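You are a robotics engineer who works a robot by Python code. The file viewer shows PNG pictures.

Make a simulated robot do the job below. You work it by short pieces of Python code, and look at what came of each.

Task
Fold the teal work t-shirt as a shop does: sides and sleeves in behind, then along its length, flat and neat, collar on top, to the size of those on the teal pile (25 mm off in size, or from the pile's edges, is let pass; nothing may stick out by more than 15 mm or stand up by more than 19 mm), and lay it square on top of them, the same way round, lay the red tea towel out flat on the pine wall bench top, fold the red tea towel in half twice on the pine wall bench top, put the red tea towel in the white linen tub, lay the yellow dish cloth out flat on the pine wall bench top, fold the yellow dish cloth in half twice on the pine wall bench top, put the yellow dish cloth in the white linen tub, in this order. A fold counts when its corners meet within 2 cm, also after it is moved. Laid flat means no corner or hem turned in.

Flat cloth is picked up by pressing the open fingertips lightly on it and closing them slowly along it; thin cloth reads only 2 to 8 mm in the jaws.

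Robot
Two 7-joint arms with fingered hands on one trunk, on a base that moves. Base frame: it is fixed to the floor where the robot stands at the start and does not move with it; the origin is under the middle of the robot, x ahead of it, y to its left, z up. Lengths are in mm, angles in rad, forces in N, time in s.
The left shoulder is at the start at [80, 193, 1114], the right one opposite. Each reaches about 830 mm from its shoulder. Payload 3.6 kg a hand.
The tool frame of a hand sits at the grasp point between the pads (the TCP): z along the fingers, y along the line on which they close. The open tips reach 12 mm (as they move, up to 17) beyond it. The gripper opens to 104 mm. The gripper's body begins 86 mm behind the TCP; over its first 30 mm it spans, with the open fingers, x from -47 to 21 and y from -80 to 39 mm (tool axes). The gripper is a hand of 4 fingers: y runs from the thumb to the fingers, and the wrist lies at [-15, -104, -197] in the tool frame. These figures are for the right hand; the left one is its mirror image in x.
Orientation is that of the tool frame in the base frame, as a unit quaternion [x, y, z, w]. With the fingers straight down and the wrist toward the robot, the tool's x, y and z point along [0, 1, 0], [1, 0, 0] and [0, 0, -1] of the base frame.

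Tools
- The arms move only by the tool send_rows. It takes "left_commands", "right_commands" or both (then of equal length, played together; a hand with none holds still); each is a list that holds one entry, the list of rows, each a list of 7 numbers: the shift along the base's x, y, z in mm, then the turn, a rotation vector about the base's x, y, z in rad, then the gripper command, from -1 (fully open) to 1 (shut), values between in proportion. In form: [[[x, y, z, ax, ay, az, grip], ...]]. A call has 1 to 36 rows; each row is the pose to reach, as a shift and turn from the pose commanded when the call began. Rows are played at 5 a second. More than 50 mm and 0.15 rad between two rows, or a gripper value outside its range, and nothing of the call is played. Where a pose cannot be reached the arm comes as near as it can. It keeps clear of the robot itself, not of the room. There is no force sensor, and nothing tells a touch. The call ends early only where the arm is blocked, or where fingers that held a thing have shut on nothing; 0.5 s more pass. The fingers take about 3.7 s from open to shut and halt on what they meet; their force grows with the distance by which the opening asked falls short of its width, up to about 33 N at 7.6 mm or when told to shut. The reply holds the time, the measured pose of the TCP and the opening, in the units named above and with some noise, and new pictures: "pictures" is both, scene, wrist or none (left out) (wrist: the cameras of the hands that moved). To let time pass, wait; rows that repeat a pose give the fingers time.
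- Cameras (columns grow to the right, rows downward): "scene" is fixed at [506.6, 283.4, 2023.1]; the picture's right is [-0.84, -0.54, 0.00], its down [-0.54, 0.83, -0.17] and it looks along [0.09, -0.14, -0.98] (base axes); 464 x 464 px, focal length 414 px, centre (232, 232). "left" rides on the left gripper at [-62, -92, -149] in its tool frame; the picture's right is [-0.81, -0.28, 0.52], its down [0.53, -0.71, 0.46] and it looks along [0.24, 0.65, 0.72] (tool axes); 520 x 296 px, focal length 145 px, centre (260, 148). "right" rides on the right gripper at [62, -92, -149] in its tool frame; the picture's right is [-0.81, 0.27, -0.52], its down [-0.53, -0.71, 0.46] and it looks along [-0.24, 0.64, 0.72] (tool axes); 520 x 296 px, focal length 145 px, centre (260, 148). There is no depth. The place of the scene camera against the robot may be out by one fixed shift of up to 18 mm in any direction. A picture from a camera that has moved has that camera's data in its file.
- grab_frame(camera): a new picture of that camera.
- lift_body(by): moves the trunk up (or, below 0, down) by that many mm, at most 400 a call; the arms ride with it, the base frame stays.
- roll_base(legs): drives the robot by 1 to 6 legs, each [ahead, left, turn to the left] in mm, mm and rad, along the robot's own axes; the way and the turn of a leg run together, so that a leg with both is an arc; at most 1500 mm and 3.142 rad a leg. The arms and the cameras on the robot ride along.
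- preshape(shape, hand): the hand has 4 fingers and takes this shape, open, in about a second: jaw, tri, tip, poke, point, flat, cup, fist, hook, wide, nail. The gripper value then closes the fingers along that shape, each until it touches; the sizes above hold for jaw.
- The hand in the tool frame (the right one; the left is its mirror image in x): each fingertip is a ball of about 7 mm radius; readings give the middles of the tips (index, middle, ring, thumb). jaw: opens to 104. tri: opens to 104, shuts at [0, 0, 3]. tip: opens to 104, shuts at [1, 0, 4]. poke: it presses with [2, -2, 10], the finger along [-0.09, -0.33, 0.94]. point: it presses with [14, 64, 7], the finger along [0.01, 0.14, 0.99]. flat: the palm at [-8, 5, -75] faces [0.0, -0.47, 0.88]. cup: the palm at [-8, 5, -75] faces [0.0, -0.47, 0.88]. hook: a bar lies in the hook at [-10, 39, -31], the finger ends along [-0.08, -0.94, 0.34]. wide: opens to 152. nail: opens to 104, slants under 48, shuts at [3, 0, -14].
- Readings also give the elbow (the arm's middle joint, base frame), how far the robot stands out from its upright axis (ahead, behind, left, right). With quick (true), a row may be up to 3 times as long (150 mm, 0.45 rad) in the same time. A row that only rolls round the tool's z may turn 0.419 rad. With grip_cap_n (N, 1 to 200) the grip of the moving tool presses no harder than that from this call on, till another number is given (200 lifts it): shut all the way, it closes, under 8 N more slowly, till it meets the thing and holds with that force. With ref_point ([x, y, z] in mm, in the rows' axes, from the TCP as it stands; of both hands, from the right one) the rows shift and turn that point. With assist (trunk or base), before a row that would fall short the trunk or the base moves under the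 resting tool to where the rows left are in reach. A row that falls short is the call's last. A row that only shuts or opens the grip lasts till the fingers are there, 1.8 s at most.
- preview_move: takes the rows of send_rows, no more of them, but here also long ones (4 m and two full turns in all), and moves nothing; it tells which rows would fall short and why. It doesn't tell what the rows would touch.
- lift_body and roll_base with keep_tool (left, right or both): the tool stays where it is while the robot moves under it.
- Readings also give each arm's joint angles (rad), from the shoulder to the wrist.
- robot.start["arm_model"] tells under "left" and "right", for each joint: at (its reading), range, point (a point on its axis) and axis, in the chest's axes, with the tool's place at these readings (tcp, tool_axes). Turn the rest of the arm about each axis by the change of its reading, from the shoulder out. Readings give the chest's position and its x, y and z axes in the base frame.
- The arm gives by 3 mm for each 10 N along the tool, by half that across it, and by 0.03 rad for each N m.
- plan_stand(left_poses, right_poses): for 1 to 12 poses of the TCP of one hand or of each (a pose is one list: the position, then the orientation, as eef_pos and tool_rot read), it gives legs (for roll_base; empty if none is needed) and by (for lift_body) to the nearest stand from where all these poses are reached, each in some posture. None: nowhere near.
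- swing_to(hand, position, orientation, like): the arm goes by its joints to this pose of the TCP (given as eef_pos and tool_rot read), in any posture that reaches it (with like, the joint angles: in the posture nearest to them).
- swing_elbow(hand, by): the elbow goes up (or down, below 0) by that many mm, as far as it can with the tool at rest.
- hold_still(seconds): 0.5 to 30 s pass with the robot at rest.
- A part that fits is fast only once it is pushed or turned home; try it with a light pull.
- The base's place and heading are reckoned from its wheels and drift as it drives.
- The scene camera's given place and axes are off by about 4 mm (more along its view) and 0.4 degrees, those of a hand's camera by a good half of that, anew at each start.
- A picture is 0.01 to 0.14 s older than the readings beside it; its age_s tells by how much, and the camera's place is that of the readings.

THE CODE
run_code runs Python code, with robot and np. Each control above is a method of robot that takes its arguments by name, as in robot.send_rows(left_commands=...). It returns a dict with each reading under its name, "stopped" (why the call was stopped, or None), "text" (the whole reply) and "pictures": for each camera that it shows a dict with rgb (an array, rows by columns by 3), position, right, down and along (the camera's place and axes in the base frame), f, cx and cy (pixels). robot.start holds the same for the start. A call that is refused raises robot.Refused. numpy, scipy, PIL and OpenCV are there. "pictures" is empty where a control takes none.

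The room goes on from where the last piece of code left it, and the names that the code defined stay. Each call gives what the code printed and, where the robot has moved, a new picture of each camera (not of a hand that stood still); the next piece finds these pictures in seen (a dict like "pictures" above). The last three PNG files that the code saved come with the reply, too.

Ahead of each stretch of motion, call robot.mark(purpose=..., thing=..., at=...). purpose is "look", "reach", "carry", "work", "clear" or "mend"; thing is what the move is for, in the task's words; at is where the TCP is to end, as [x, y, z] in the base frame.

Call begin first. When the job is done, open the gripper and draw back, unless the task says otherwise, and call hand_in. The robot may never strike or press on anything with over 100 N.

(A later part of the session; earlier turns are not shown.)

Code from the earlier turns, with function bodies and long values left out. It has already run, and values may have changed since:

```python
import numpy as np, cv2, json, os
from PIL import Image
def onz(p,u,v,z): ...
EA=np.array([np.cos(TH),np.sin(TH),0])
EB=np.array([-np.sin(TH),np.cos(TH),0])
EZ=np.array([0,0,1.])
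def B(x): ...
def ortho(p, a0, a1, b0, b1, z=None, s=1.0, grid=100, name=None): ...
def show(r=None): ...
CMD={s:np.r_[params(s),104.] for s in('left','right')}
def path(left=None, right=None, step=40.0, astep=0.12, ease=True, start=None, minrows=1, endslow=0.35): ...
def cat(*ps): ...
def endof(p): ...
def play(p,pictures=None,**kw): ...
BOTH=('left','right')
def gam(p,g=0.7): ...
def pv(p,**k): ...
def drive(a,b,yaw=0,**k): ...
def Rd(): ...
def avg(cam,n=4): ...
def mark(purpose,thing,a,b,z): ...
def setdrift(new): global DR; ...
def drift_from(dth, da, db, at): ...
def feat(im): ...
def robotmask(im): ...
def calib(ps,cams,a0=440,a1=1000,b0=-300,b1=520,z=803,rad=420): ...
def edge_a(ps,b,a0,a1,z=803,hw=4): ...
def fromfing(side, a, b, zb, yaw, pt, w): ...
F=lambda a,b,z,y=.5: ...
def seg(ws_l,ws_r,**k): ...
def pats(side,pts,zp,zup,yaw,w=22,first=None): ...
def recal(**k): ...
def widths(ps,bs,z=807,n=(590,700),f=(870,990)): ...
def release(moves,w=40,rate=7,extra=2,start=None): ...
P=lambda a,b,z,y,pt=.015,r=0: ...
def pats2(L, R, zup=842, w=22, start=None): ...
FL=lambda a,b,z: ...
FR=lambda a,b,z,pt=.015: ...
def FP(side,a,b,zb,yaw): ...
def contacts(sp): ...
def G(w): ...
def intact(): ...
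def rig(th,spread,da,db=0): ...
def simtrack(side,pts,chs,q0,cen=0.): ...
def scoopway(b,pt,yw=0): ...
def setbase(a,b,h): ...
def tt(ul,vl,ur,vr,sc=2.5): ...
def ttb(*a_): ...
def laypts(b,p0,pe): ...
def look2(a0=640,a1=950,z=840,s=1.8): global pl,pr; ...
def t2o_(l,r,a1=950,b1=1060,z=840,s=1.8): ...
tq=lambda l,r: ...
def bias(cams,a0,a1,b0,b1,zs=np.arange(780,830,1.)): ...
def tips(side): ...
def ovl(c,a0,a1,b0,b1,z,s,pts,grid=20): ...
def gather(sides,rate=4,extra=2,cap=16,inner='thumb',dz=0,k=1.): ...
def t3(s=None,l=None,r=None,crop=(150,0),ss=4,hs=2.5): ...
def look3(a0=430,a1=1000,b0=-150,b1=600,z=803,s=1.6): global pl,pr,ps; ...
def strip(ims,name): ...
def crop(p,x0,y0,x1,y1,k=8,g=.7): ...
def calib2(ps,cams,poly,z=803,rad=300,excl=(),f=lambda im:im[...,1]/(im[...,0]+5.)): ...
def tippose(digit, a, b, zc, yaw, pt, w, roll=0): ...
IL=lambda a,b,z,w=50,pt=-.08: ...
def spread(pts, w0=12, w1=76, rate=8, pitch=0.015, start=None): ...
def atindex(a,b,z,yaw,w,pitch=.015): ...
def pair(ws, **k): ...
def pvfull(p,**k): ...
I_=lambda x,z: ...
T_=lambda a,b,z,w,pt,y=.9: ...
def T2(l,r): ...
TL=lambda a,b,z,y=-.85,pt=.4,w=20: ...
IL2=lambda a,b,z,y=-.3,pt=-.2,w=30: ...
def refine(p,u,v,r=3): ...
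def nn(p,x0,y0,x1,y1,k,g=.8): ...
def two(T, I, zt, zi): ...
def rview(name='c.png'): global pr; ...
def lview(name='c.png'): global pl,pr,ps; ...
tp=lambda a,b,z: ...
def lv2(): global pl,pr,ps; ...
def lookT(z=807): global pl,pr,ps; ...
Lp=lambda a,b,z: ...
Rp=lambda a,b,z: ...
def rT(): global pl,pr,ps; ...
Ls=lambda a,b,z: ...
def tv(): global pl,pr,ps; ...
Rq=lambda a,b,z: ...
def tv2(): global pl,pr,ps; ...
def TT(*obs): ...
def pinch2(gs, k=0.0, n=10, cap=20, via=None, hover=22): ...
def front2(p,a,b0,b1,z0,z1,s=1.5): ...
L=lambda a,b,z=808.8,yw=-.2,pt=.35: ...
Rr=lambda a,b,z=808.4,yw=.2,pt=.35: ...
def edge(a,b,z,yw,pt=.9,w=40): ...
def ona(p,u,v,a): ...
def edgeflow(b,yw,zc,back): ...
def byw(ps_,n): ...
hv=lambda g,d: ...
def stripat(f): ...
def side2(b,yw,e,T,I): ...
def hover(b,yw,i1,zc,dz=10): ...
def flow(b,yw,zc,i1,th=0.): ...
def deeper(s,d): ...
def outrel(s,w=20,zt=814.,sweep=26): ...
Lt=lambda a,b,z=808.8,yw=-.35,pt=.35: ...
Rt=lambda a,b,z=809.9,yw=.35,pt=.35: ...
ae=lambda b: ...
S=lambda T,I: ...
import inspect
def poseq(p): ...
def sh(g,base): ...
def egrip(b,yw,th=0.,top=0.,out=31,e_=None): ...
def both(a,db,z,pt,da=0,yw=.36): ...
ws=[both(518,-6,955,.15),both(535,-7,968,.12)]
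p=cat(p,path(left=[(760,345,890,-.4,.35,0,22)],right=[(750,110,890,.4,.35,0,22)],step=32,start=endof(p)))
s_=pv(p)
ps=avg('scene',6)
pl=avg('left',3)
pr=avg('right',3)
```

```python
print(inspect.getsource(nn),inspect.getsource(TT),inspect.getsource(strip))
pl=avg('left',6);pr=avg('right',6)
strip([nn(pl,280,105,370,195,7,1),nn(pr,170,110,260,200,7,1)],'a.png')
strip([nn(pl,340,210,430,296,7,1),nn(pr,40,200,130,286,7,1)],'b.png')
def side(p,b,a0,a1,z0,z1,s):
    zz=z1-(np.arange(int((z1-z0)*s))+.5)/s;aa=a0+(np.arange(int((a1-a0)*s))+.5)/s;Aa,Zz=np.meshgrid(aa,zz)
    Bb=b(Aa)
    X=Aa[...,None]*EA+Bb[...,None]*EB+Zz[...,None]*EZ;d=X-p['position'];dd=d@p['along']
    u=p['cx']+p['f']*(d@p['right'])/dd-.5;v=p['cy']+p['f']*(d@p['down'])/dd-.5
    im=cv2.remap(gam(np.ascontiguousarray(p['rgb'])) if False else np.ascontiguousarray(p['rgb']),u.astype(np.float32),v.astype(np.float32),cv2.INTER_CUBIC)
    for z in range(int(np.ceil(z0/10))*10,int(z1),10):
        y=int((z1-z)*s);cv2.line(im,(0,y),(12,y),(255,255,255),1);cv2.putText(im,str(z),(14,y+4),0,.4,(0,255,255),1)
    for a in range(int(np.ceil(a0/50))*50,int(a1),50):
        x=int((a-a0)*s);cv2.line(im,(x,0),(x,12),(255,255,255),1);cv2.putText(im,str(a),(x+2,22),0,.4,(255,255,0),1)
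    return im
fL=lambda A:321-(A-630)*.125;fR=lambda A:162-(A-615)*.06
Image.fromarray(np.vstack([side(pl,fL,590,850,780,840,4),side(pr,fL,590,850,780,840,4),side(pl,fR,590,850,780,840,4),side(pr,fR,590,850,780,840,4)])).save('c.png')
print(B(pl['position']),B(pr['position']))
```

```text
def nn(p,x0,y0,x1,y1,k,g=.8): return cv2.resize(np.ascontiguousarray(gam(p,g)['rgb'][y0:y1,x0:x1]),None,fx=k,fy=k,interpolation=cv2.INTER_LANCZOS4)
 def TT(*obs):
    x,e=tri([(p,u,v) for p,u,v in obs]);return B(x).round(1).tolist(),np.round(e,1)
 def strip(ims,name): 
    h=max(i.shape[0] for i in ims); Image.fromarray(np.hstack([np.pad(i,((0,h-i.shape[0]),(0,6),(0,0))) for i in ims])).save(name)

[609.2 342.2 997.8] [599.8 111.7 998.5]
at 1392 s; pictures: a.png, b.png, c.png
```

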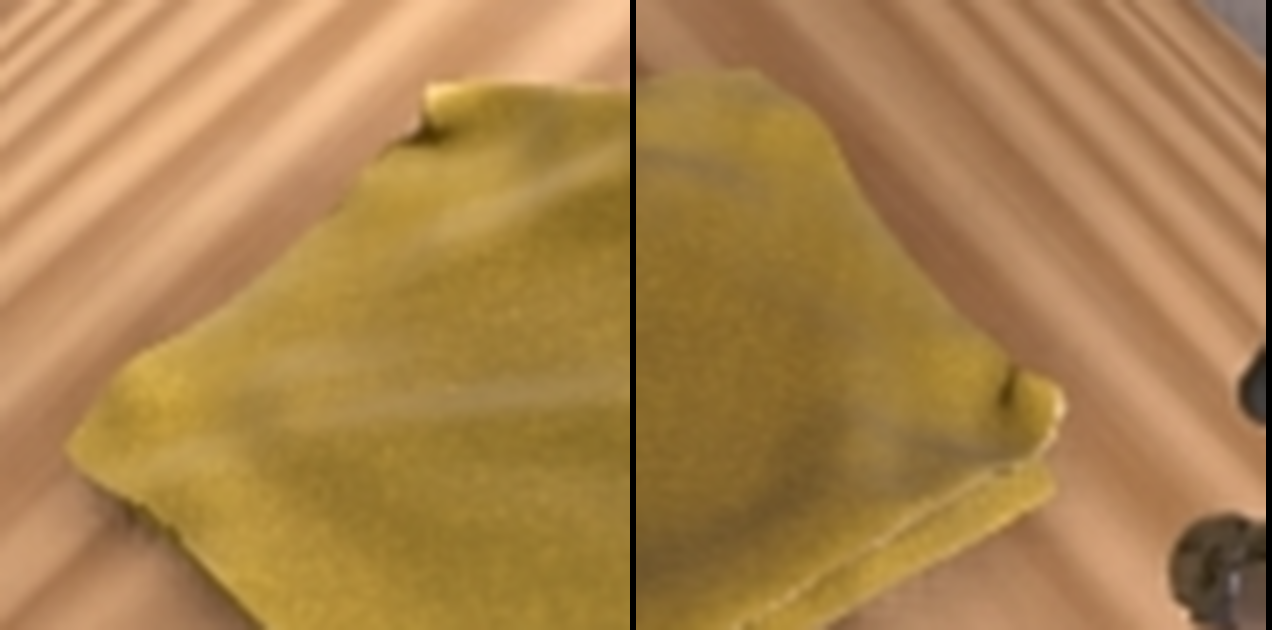

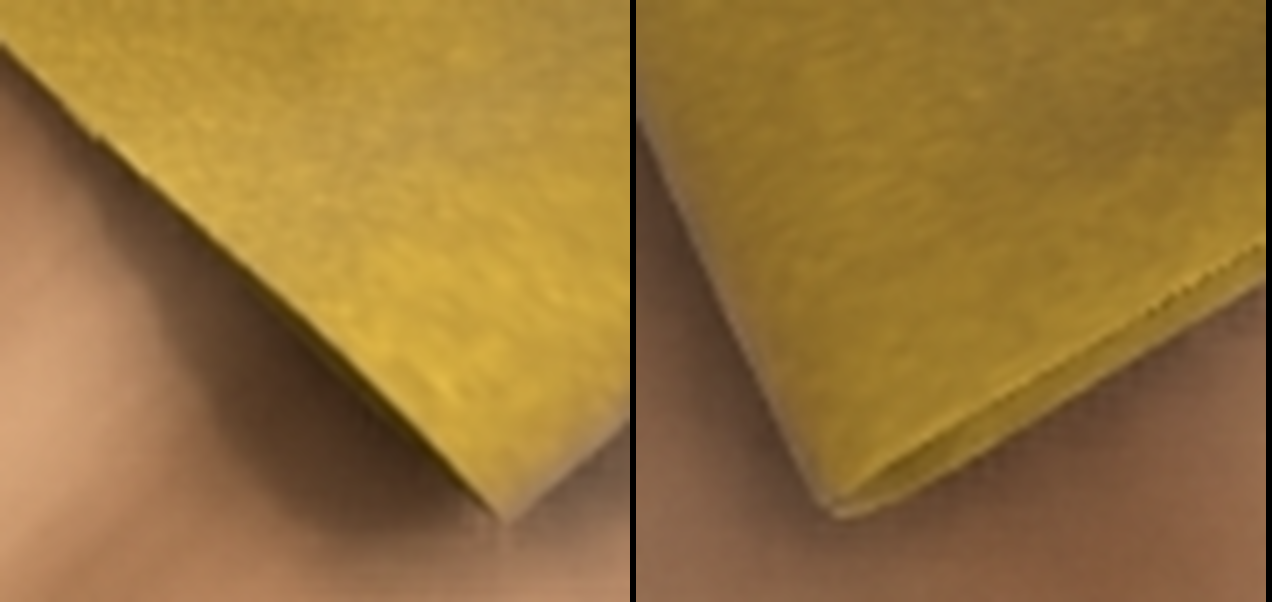

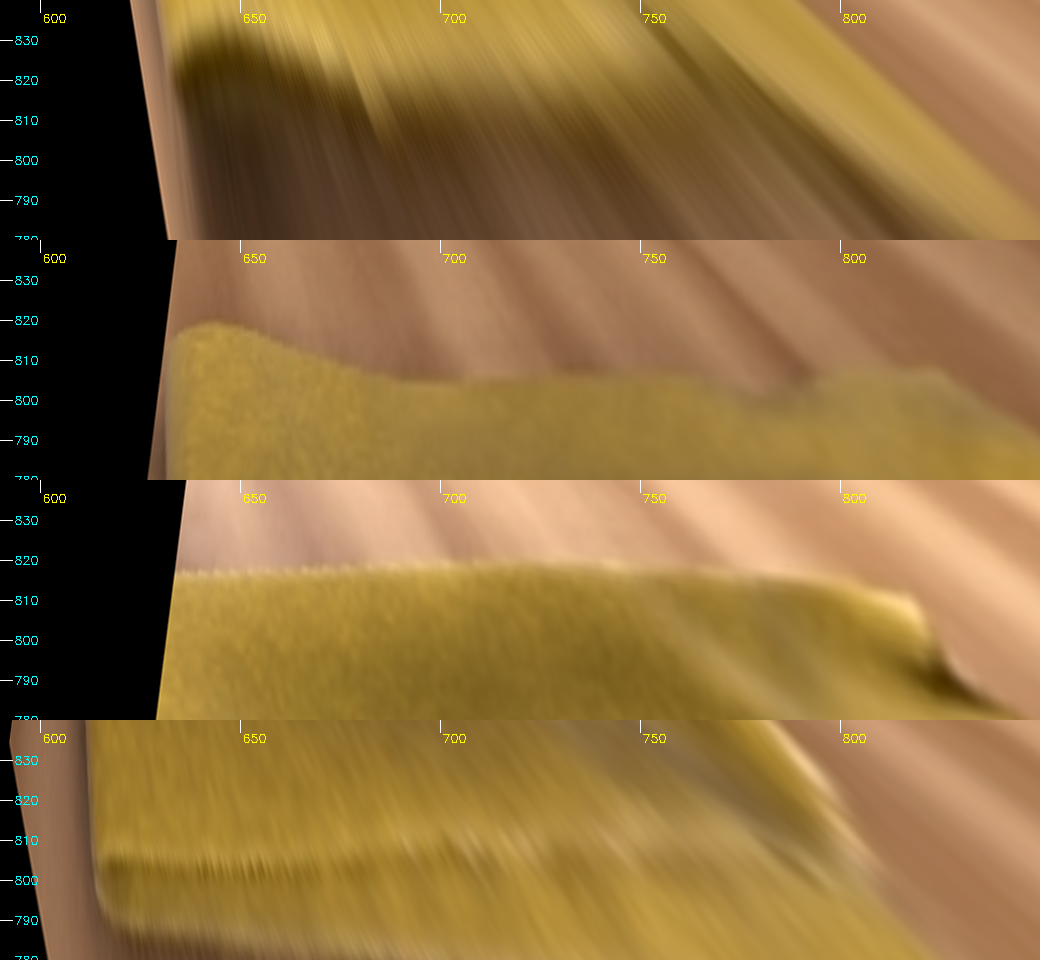

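```python
print(TT((pl,290,169),(pr,187,120.3)),TT((pl,341.1,117.3),(pr,229.9,165.4)),onz(pr,229.9,179.7,805))
mark('work','yellow dish cloth',*Lt(638,240,818,-.35,.4)[:3])
gR=Rt(770,143.5,809.7,.45,.4);gL=Lt(652,240,817.5,-.35,.4)
p=path(left=[hv(Lt(680,275,850,-.35,.38),0),hv(gL,14),gL],right=[hv(gR,40),hv(gR,10),gR],step=26,endslow=.22)
p=cat(p,path(left=[Lt(638,241.5,817.5,-.35,.4)],right=[gR],step=5,start=endof(p)))
s_=pv(p);print(s_)
if 'every row' in s_: play(p)
show()
ps=avg('scene',6);pl=avg('left',4);pr=avg('right',4)
ortho(ps,560,880,100,400,805,2.5,50,'s.png')
Image.fromarray(np.hstack([ortho(pl,600,860,120,350,808,2.6,50),ortho(pr,600,860,120,350,808,2.6,50)])).save('r.png')
Image.fromarray(cv2.resize(np.vstack([pl['rgb'],pr['rgb']]),None,fx=2,fy=2,interpolation=cv2.INTER_CUBIC)).save('h.png')
```

```text
([825.0, 297.1, 805.8], array([0.3, 0.3])) ([807.9, 159.3, 818.8], array([0.5, 0.5])) [695.2 411.8 805. ]
14 rows: every row is in reach
left abz [653.5 235.3 827.9] w 25.0 y [0.87, -0.31, 0.39] z [0.37, -0.13, -0.92] q [1.1, 0.38, -0.92, 1.84, 0.04, -1.04, 0.75] elb [331.  537.2 905. ]
right abz [785.7 150.7 820.4] w 23.9 y [0.83, 0.4, 0.38] z [0.35, 0.17, -0.92] q [1.58, 0.59, -1.3, 1.27, 0.73, -0.43, 0.52] elb [ 396.7  -90.7 1016. ]
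base ab [ 80.8 246.6] head 0.002 chest [ 135.2  251.  1155. ] travel [-378.0, 158.0] t 1395.9 stopped None
at 1396 s; pictures: scene, right, left, s.png, r.png, h.png
```

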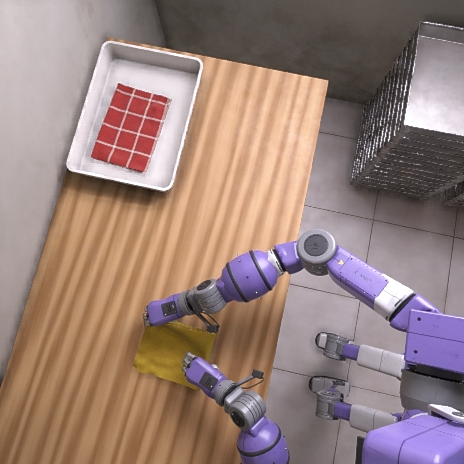

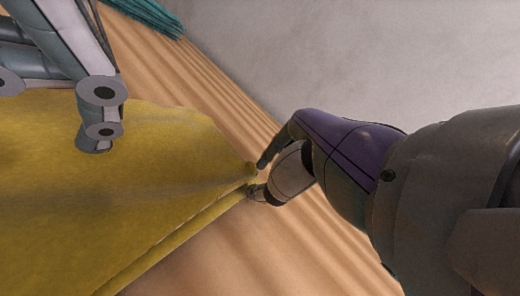

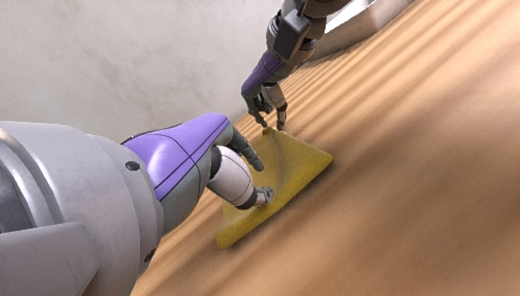

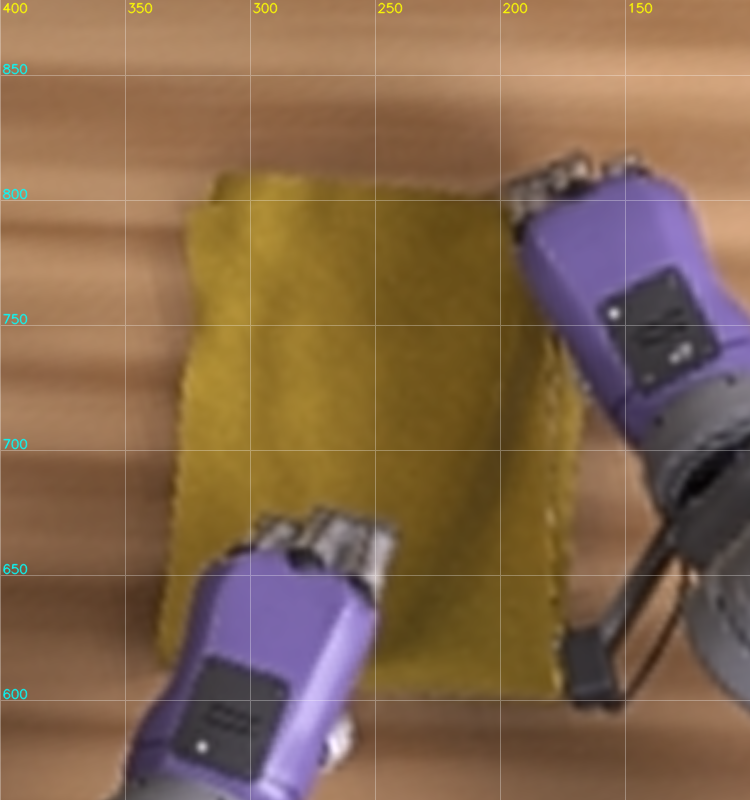

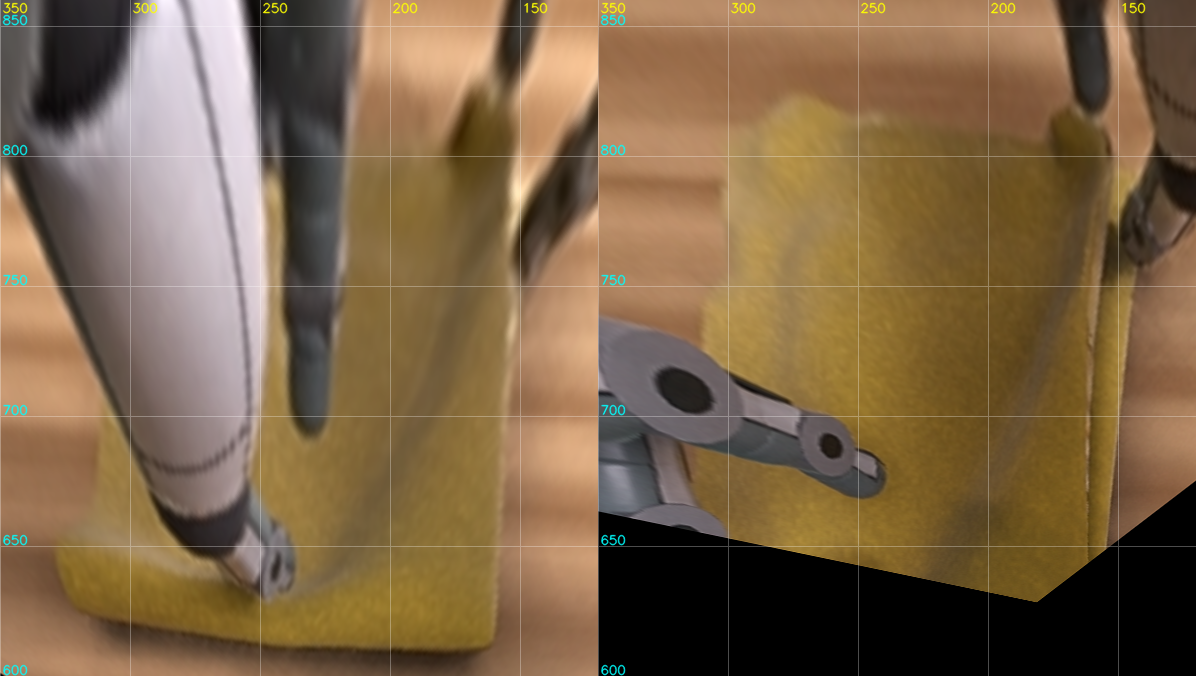

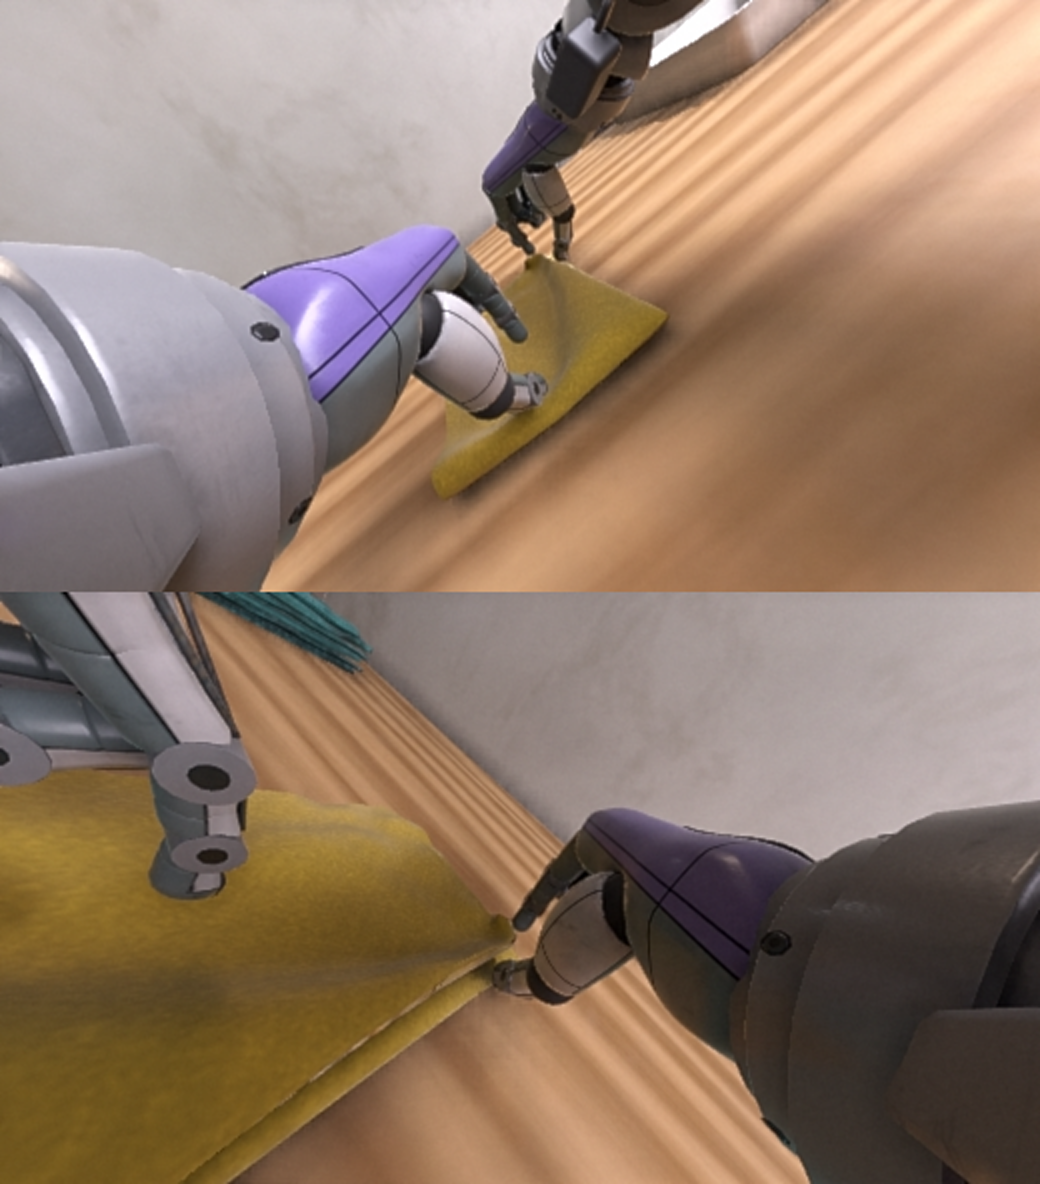

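```python
mark('work','yellow dish cloth',*Rt(788,157,813,.42,.4)[:3])
l1=Lt(797,272,813.4,-.4,.4);l2=Lt(795,282,813.4,-.4,.4);r1=Rt(792,176,813.1,.42,.4);r2=Rt(789,157,813.1,.42,.4)
p=path(left=[Lt(640,242,834,-.35,.4),Lt(760,275,845,-.4,.4),hv(l1,12),l1],right=[Rt(770,143,826,.45,.4),Rt(786,166,838,.42,.4),hv(r1,12),r1],step=26,endslow=.22)
p=cat(p,path(left=[l2],right=[r2],step=6,start=endof(p)))
p=cat(p,path(left=[hv(l2,14),(775,335,880,-.4,.35,0,24)],right=[hv(r2,14),(770,115,880,.4,.35,0,24)],step=26,start=endof(p)))
s_=pv(p);print(s_)
if 'every row' in s_: play(p)
show()
ps=avg('scene',8);pl=avg('left',4);pr=avg('right',4)
ortho(ps,580,850,130,370,806,3.4,50,'s.png')
Image.fromarray(np.hstack([ortho(pl,600,860,120,350,808,2.6,50),ortho(pr,600,860,120,350,808,2.6,50)])).save('r.png')
strip([nn(pl,270,100,380,210,5.5,1),nn(pr,150,100,260,210,5.5,1)],'a.png')
```

```text
21 rows: every row is in reach
left abz [774.7 334.7 879.4] w 25.0 y [0.86, -0.36, 0.35] z [0.32, -0.14, -0.94] q [1.44, 0.5, -0.9, 1.44, 0.64, -0.82, 0.38] elb [390.1 573.5 987. ]
right abz [770.7 115.2 880.2] w 25.0 y [0.86, 0.37, 0.35] z [0.32, 0.14, -0.94] q [1.66, 0.73, -1.27, 1.47, 0.81, -0.61, 0.54] elb [ 385.9 -128.2 1047. ]
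base ab [ 80.8 246.6] head 0.002 chest [ 135.5  251.1 1154.5] travel [-378.0, 158.0] t 1400.6 stopped None
at 1401 s; pictures: scene, right, left, s.png, r.png, a.png
```

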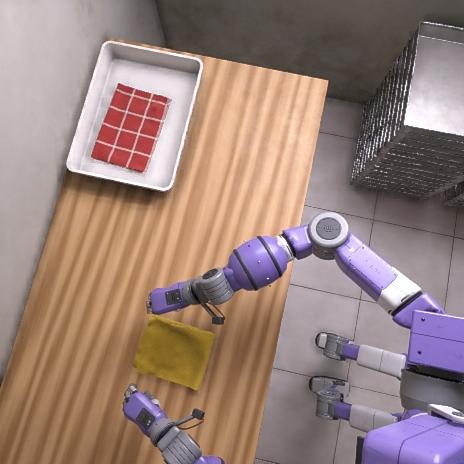

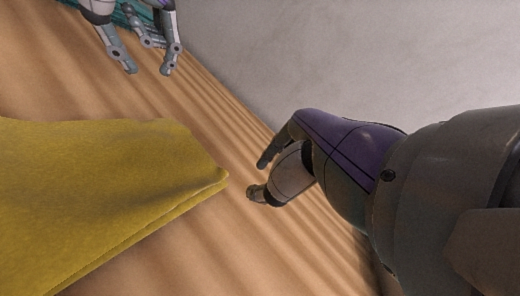

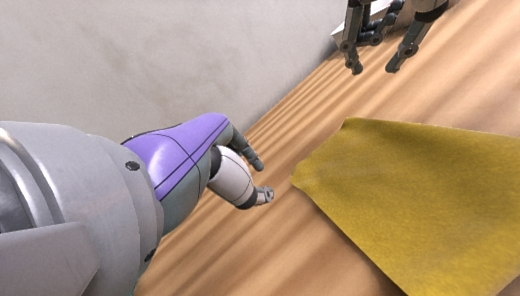

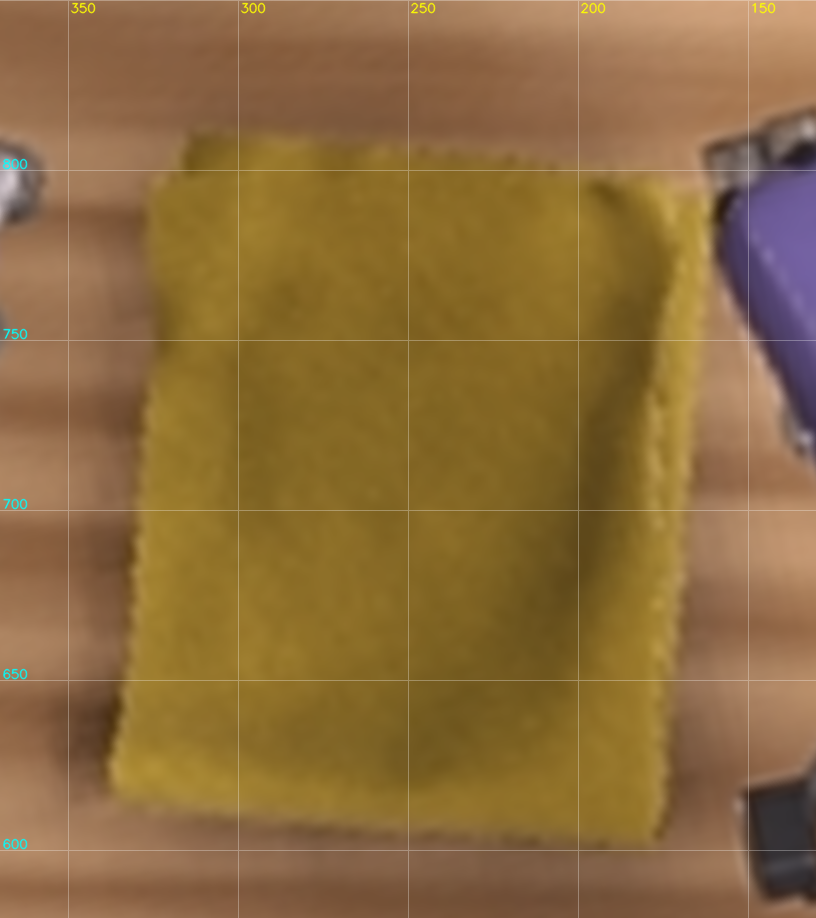

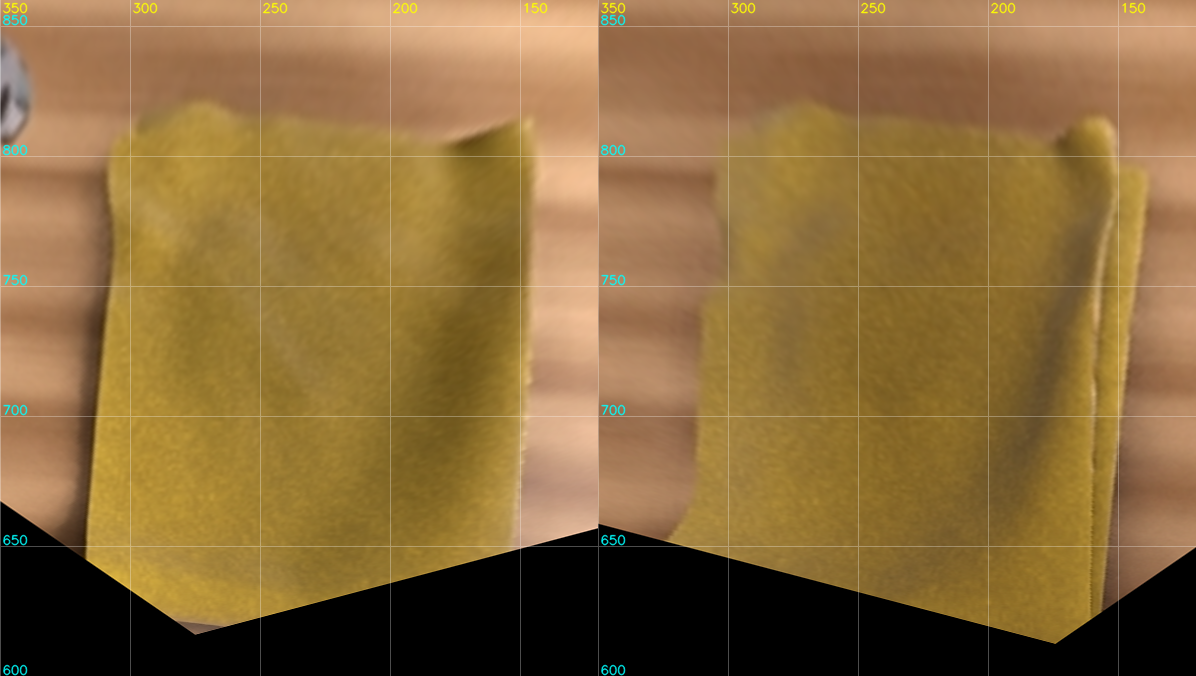

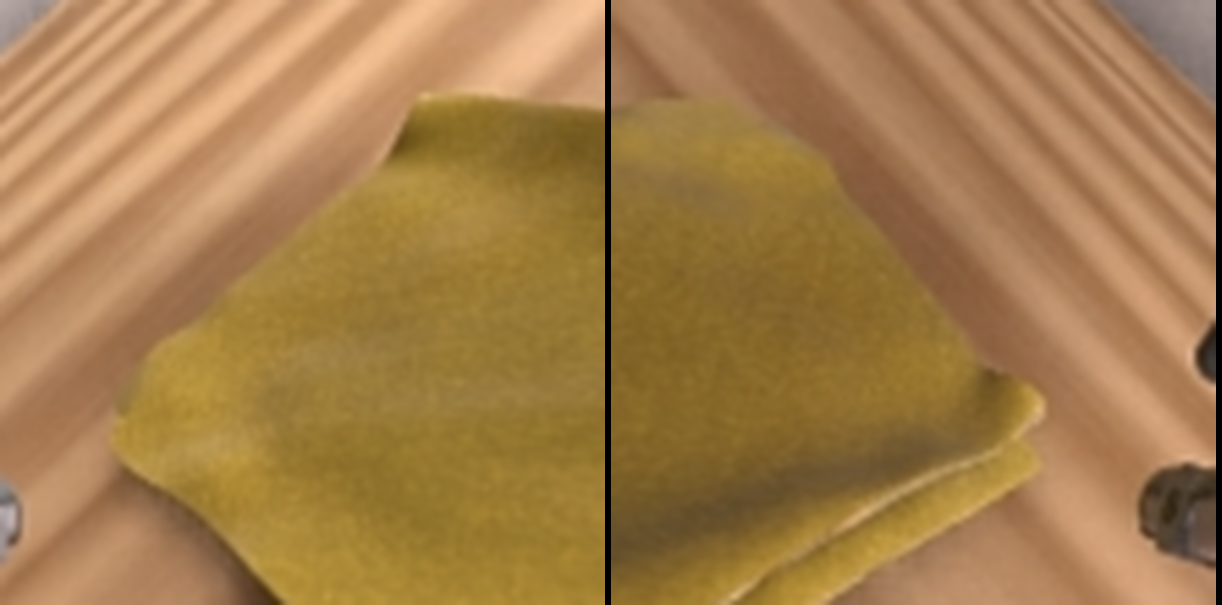

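```python
mark('work','yellow dish cloth',*Lt(811,297,809,-.4,.28)[:3])
l1=Lt(814.5,284,809.0,-.4,.28);l2=Lt(811.5,296,809.0,-.4,.28);r1=Rt(797,164,812.2,.42,.38);r2=Rt(795.5,158,812.2,.42,.38)
p=path(left=[hv(l1,35),hv(l1,10),l1],right=[hv(r1,38),hv(r1,13),r1],step=24,endslow=.2)
p=cat(p,path(left=[l2],right=[r2],step=4,start=endof(p)))
p=cat(p,path(left=[hv(l2,14),(785,335,875,-.4,.35,0,24)],right=[hv(r2,14),(775,115,875,.4,.35,0,24)],step=26,start=endof(p)))
s_=pv(p);print(s_)
if 'every row' in s_: play(p)
show()
ps=avg('scene',8);pl=avg('left',4);pr=avg('right',4)
ortho(ps,580,850,130,370,806,3.4,50,'s.png')
Image.fromarray(np.hstack([ortho(pl,600,860,120,350,808,2.6,50),ortho(pr,600,860,120,350,808,2.6,50)])).save('r.png')
strip([nn(pl,270,100,380,210,5.5,1),nn(pr,150,100,260,210,5.5,1)],'a.png')
```

```text
19 rows: every row is in reach
left abz [784.7 335.5 875.2] w 25.2 y [0.87, -0.36, 0.34] z [0.32, -0.13, -0.94] q [1.46, 0.48, -0.9, 1.38, 0.65, -0.79, 0.35] elb [394.6 567.1 989. ]
right abz [775.5 115.1 874.5] w 24.7 y [0.86, 0.37, 0.35] z [0.32, 0.13, -0.94] q [1.65, 0.71, -1.26, 1.44, 0.81, -0.6, 0.52] elb [ 388.1 -123.6 1044. ]
base ab [ 80.8 246.6] head 0.002 chest [ 135.4  251.1 1155. ] travel [-378.0, 158.0] t 1404.9 stopped None
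at 1405 s; pictures: scene, right, left, s.png, r.png, a.png
```

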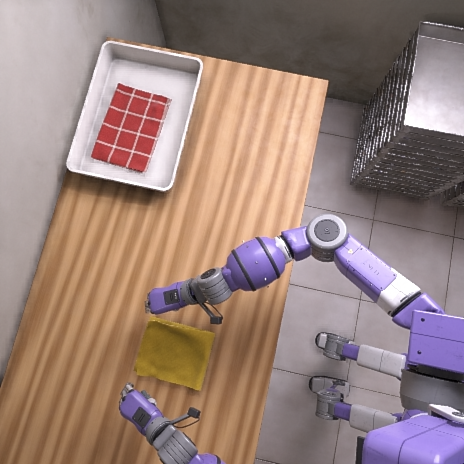

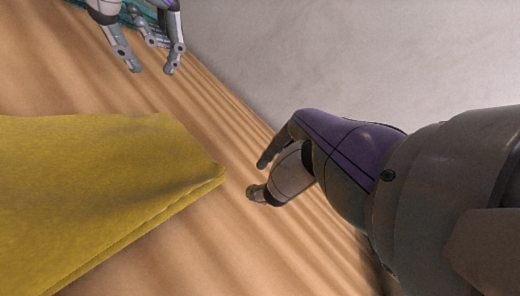

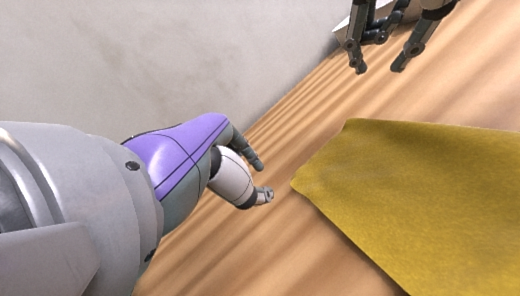

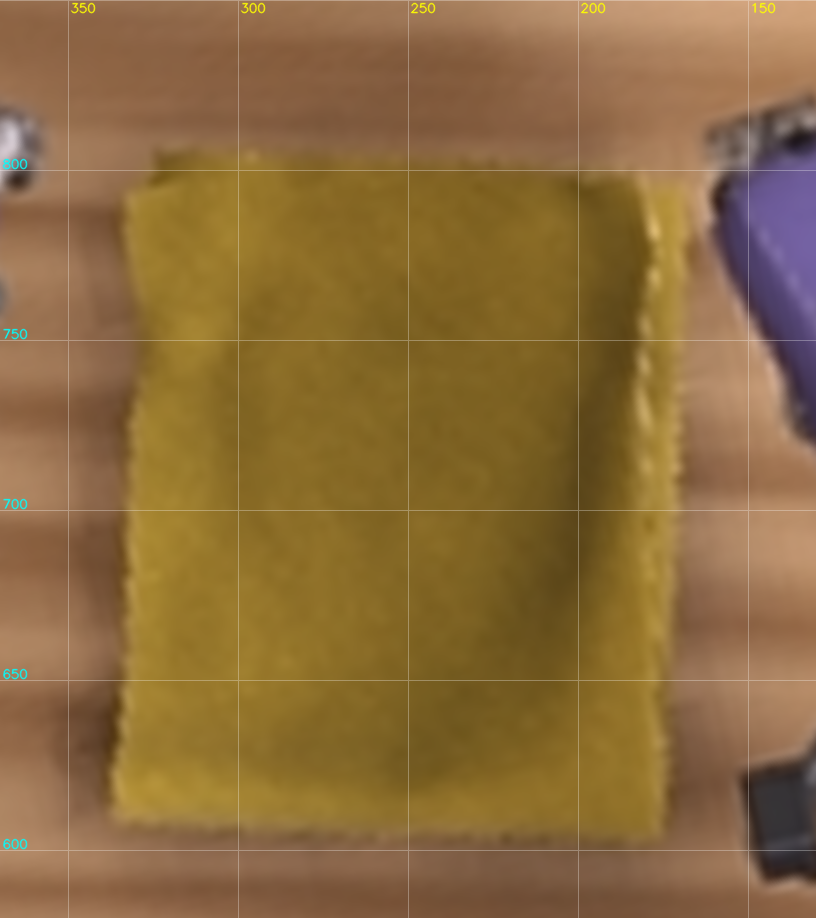

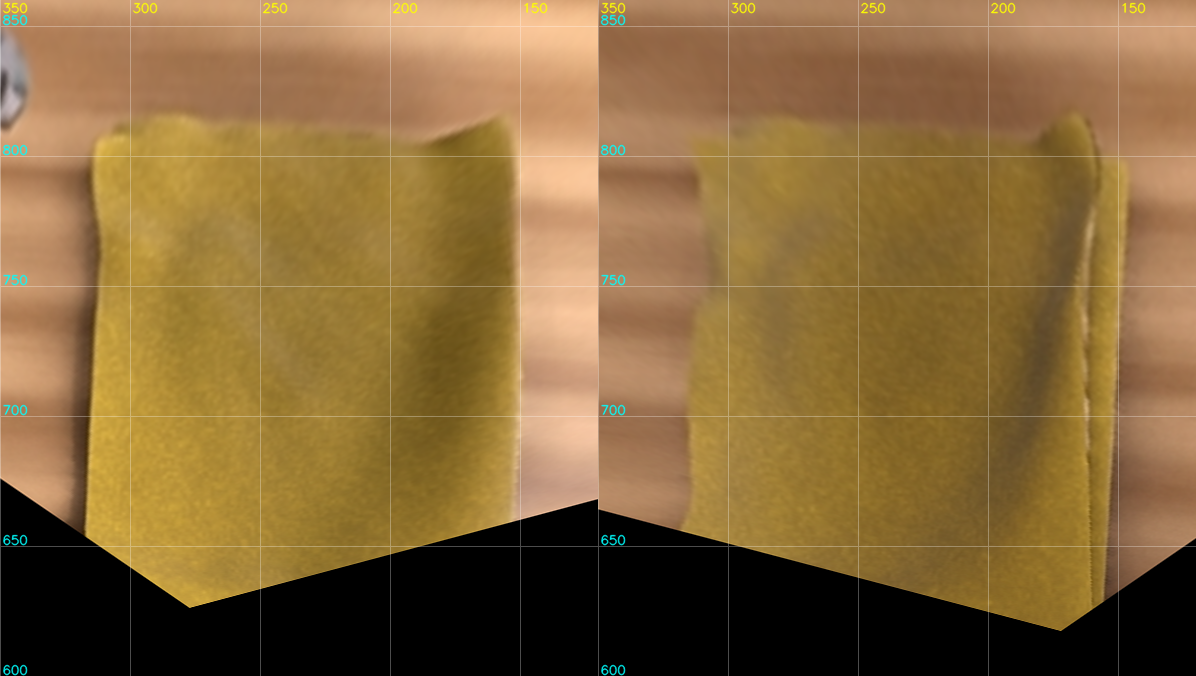

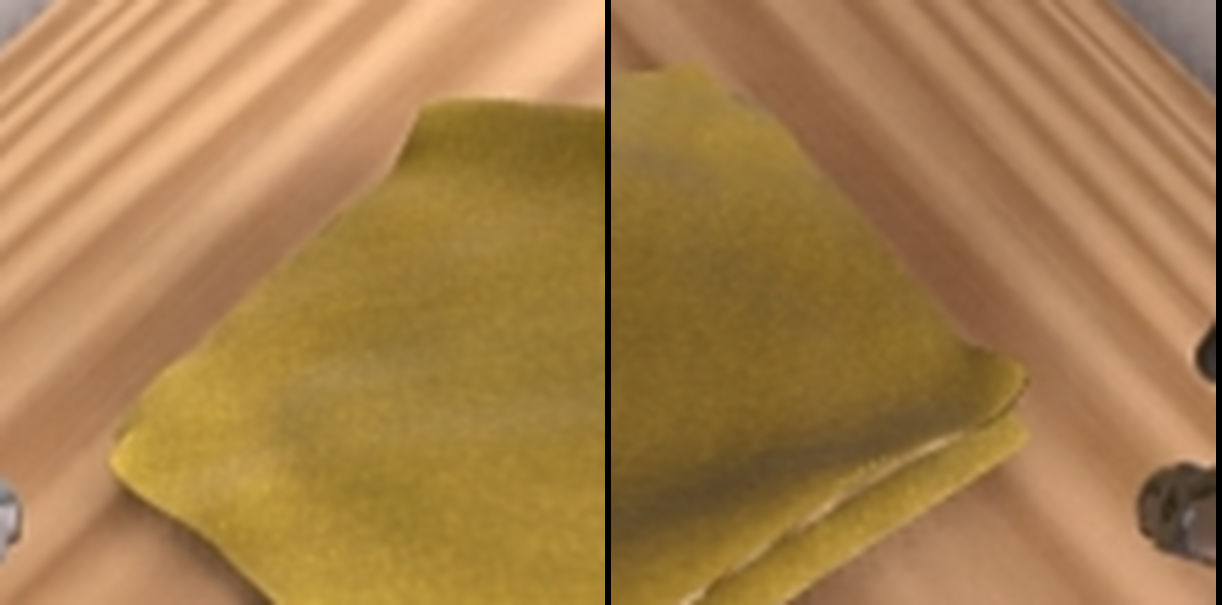

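```python
def spin(c0,c1,r,th0,dth,zl=812.8,zr=812.4,step=16,lift=20):
    c0=np.array(c0,float);c1=np.array(c1,float);L=[];R=[]
    for f in np.linspace(0,1,7):
        c=c0+(c1-c0)*f;d=r*np.array([np.cos(th0+dth*f),np.sin(th0+dth*f)])
        L.append(Lt(*(c+d),zl,-.4,.4));R.append(Rt(*(c-d),zr,.4,.4))
    p=path(left=[hv(L[0],35),hv(L[0],11),L[0]],right=[hv(R[0],35),hv(R[0],11),R[0]],step=30,endslow=.2)
    p=cat(p,path(left=L[1:],right=R[1:],step=step,start=endof(p)))
    return cat(p,path(left=[hv(L[-1],12),hv(L[-1],lift+14)],right=[hv(R[-1],12),hv(R[-1],lift+14)],step=18,start=endof(p)))
p=spin((714,236),(625,246),58,np.radians(45),np.radians(90))
mark('carry','yellow dish cloth',*p['left'][-4][:3])
s_=pv(p);print(s_)
if 'every row' in s_:
    play(p);drive(-62,250)
show()
ps=avg('scene',8)
ortho(ps,400,850,80,420,806,2.2,50,'s.png')
```

```text
25 rows: every row is in reach
left abz [453.2 281.2 856.8] w 26.3 y [0.85, -0.36, 0.39] z [0.36, -0.15, -0.92] q [1.01, 0.57, -0.84, 2.14, 0.15, -1.11, 0.71] elb [153.3 596.9 912. ]
right abz [535.4 211.4 857. ] w 24.2 y [0.85, 0.35, 0.39] z [0.36, 0.15, -0.92] q [1.43, 0.65, -1.19, 1.84, 0.29, -0.88, 0.93] elb [ 219.7 -107.6  990. ]
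base ab [-68.4 255.7] head -0.002 chest [ -11.3  254.2 1154.7] travel [-378.0, 158.0] t 1412.0 stopped None
at 1412 s; pictures: scene, right, left, s.png
```

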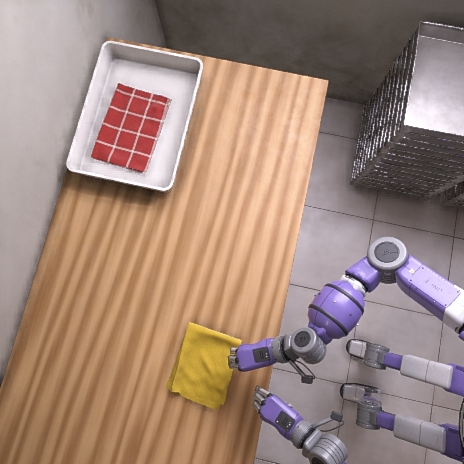

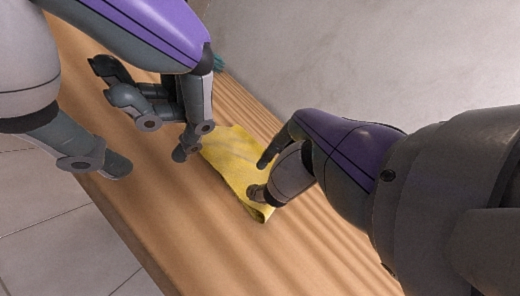

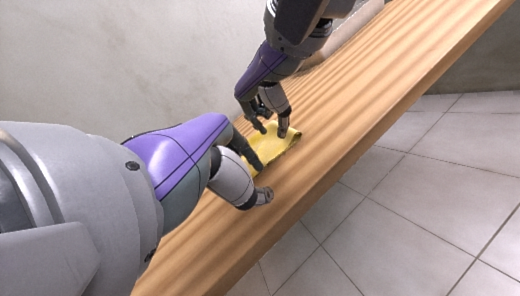

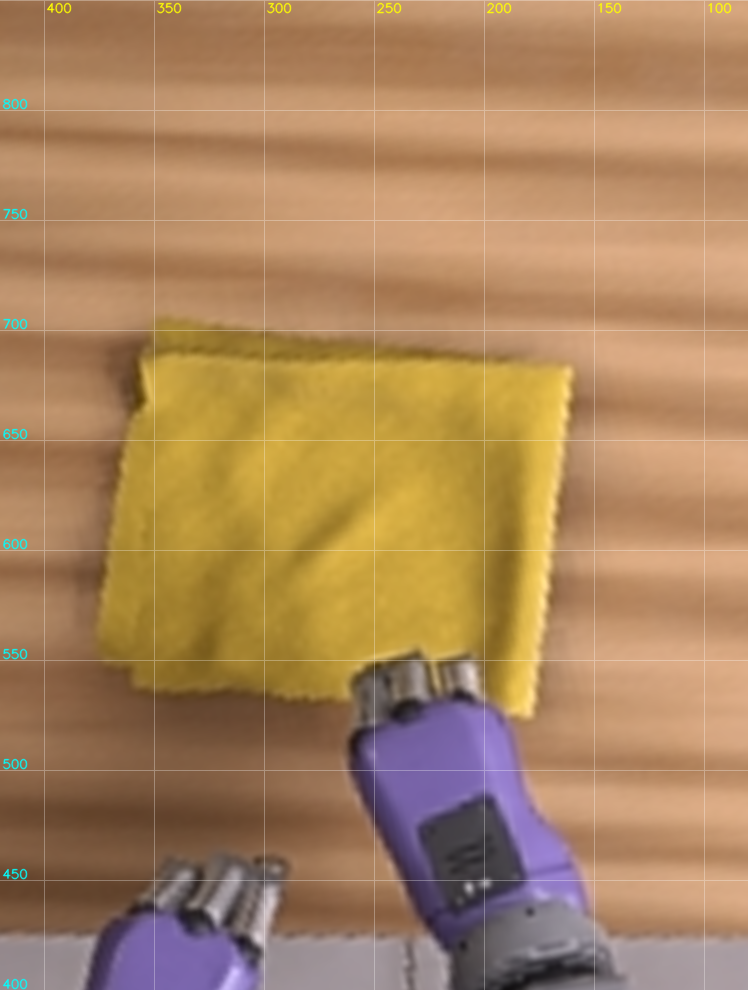

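```python
mark('reach','yellow dish cloth',*Lt(545,395,835,-.45,.45)[:3])
p=path(left=[Lt(500,350,850,-.42,.42),Lt(555,400,832,-.45,.45)],right=[Rt(545,195,848,.4,.4),Rt(565,190,845,.4,.4)],step=30)
s_=pv(p);print(s_)
if 'every row' in s_: play(p)
show()
ps=avg('scene',8);pl=avg('left',5);pr=avg('right',5)
Image.fromarray(np.hstack([ortho(pl,500,740,150,400,806,2.6,50),ortho(pr,500,740,150,400,806,2.6,50)])).save('r.png')
Image.fromarray(cv2.resize(np.vstack([pl['rgb'][60:260,200:460],pr['rgb'][60:260,60:320]]),None,fx=3.5,fy=3.5,interpolation=cv2.INTER_CUBIC)).save('h.png')
print(B(pl['position']),B(pr['position']),B(ps['position']))
```

```text
8 rows: every row is in reach
left abz [570.3 392.8 842.3] w 26.3 y [0.81, -0.39, 0.43] z [0.39, -0.19, -0.9] q [1.18, 0.74, -0.82, 1.68, 0.62, -0.61, 0.38] elb [172.5 642.6 965. ]
right abz [580.9 196.9 854.8] w 24.2 y [0.85, 0.36, 0.38] z [0.35, 0.15, -0.92] q [1.49, 0.62, -1.2, 1.65, 0.41, -0.75, 0.82] elb [ 233.4  -98.8 1001. ]
base ab [-68.9 255.7] head -0.002 chest [ -10.9  254.3 1154.7] travel [-378.0, 158.0] t 1413.9 stopped None
[409.7 400.7 936.3] [425.5 197.2 956.6] [ 573.2   86.4 2023.1]
at 1414 s; pictures: scene, right, left, r.png, h.png
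```

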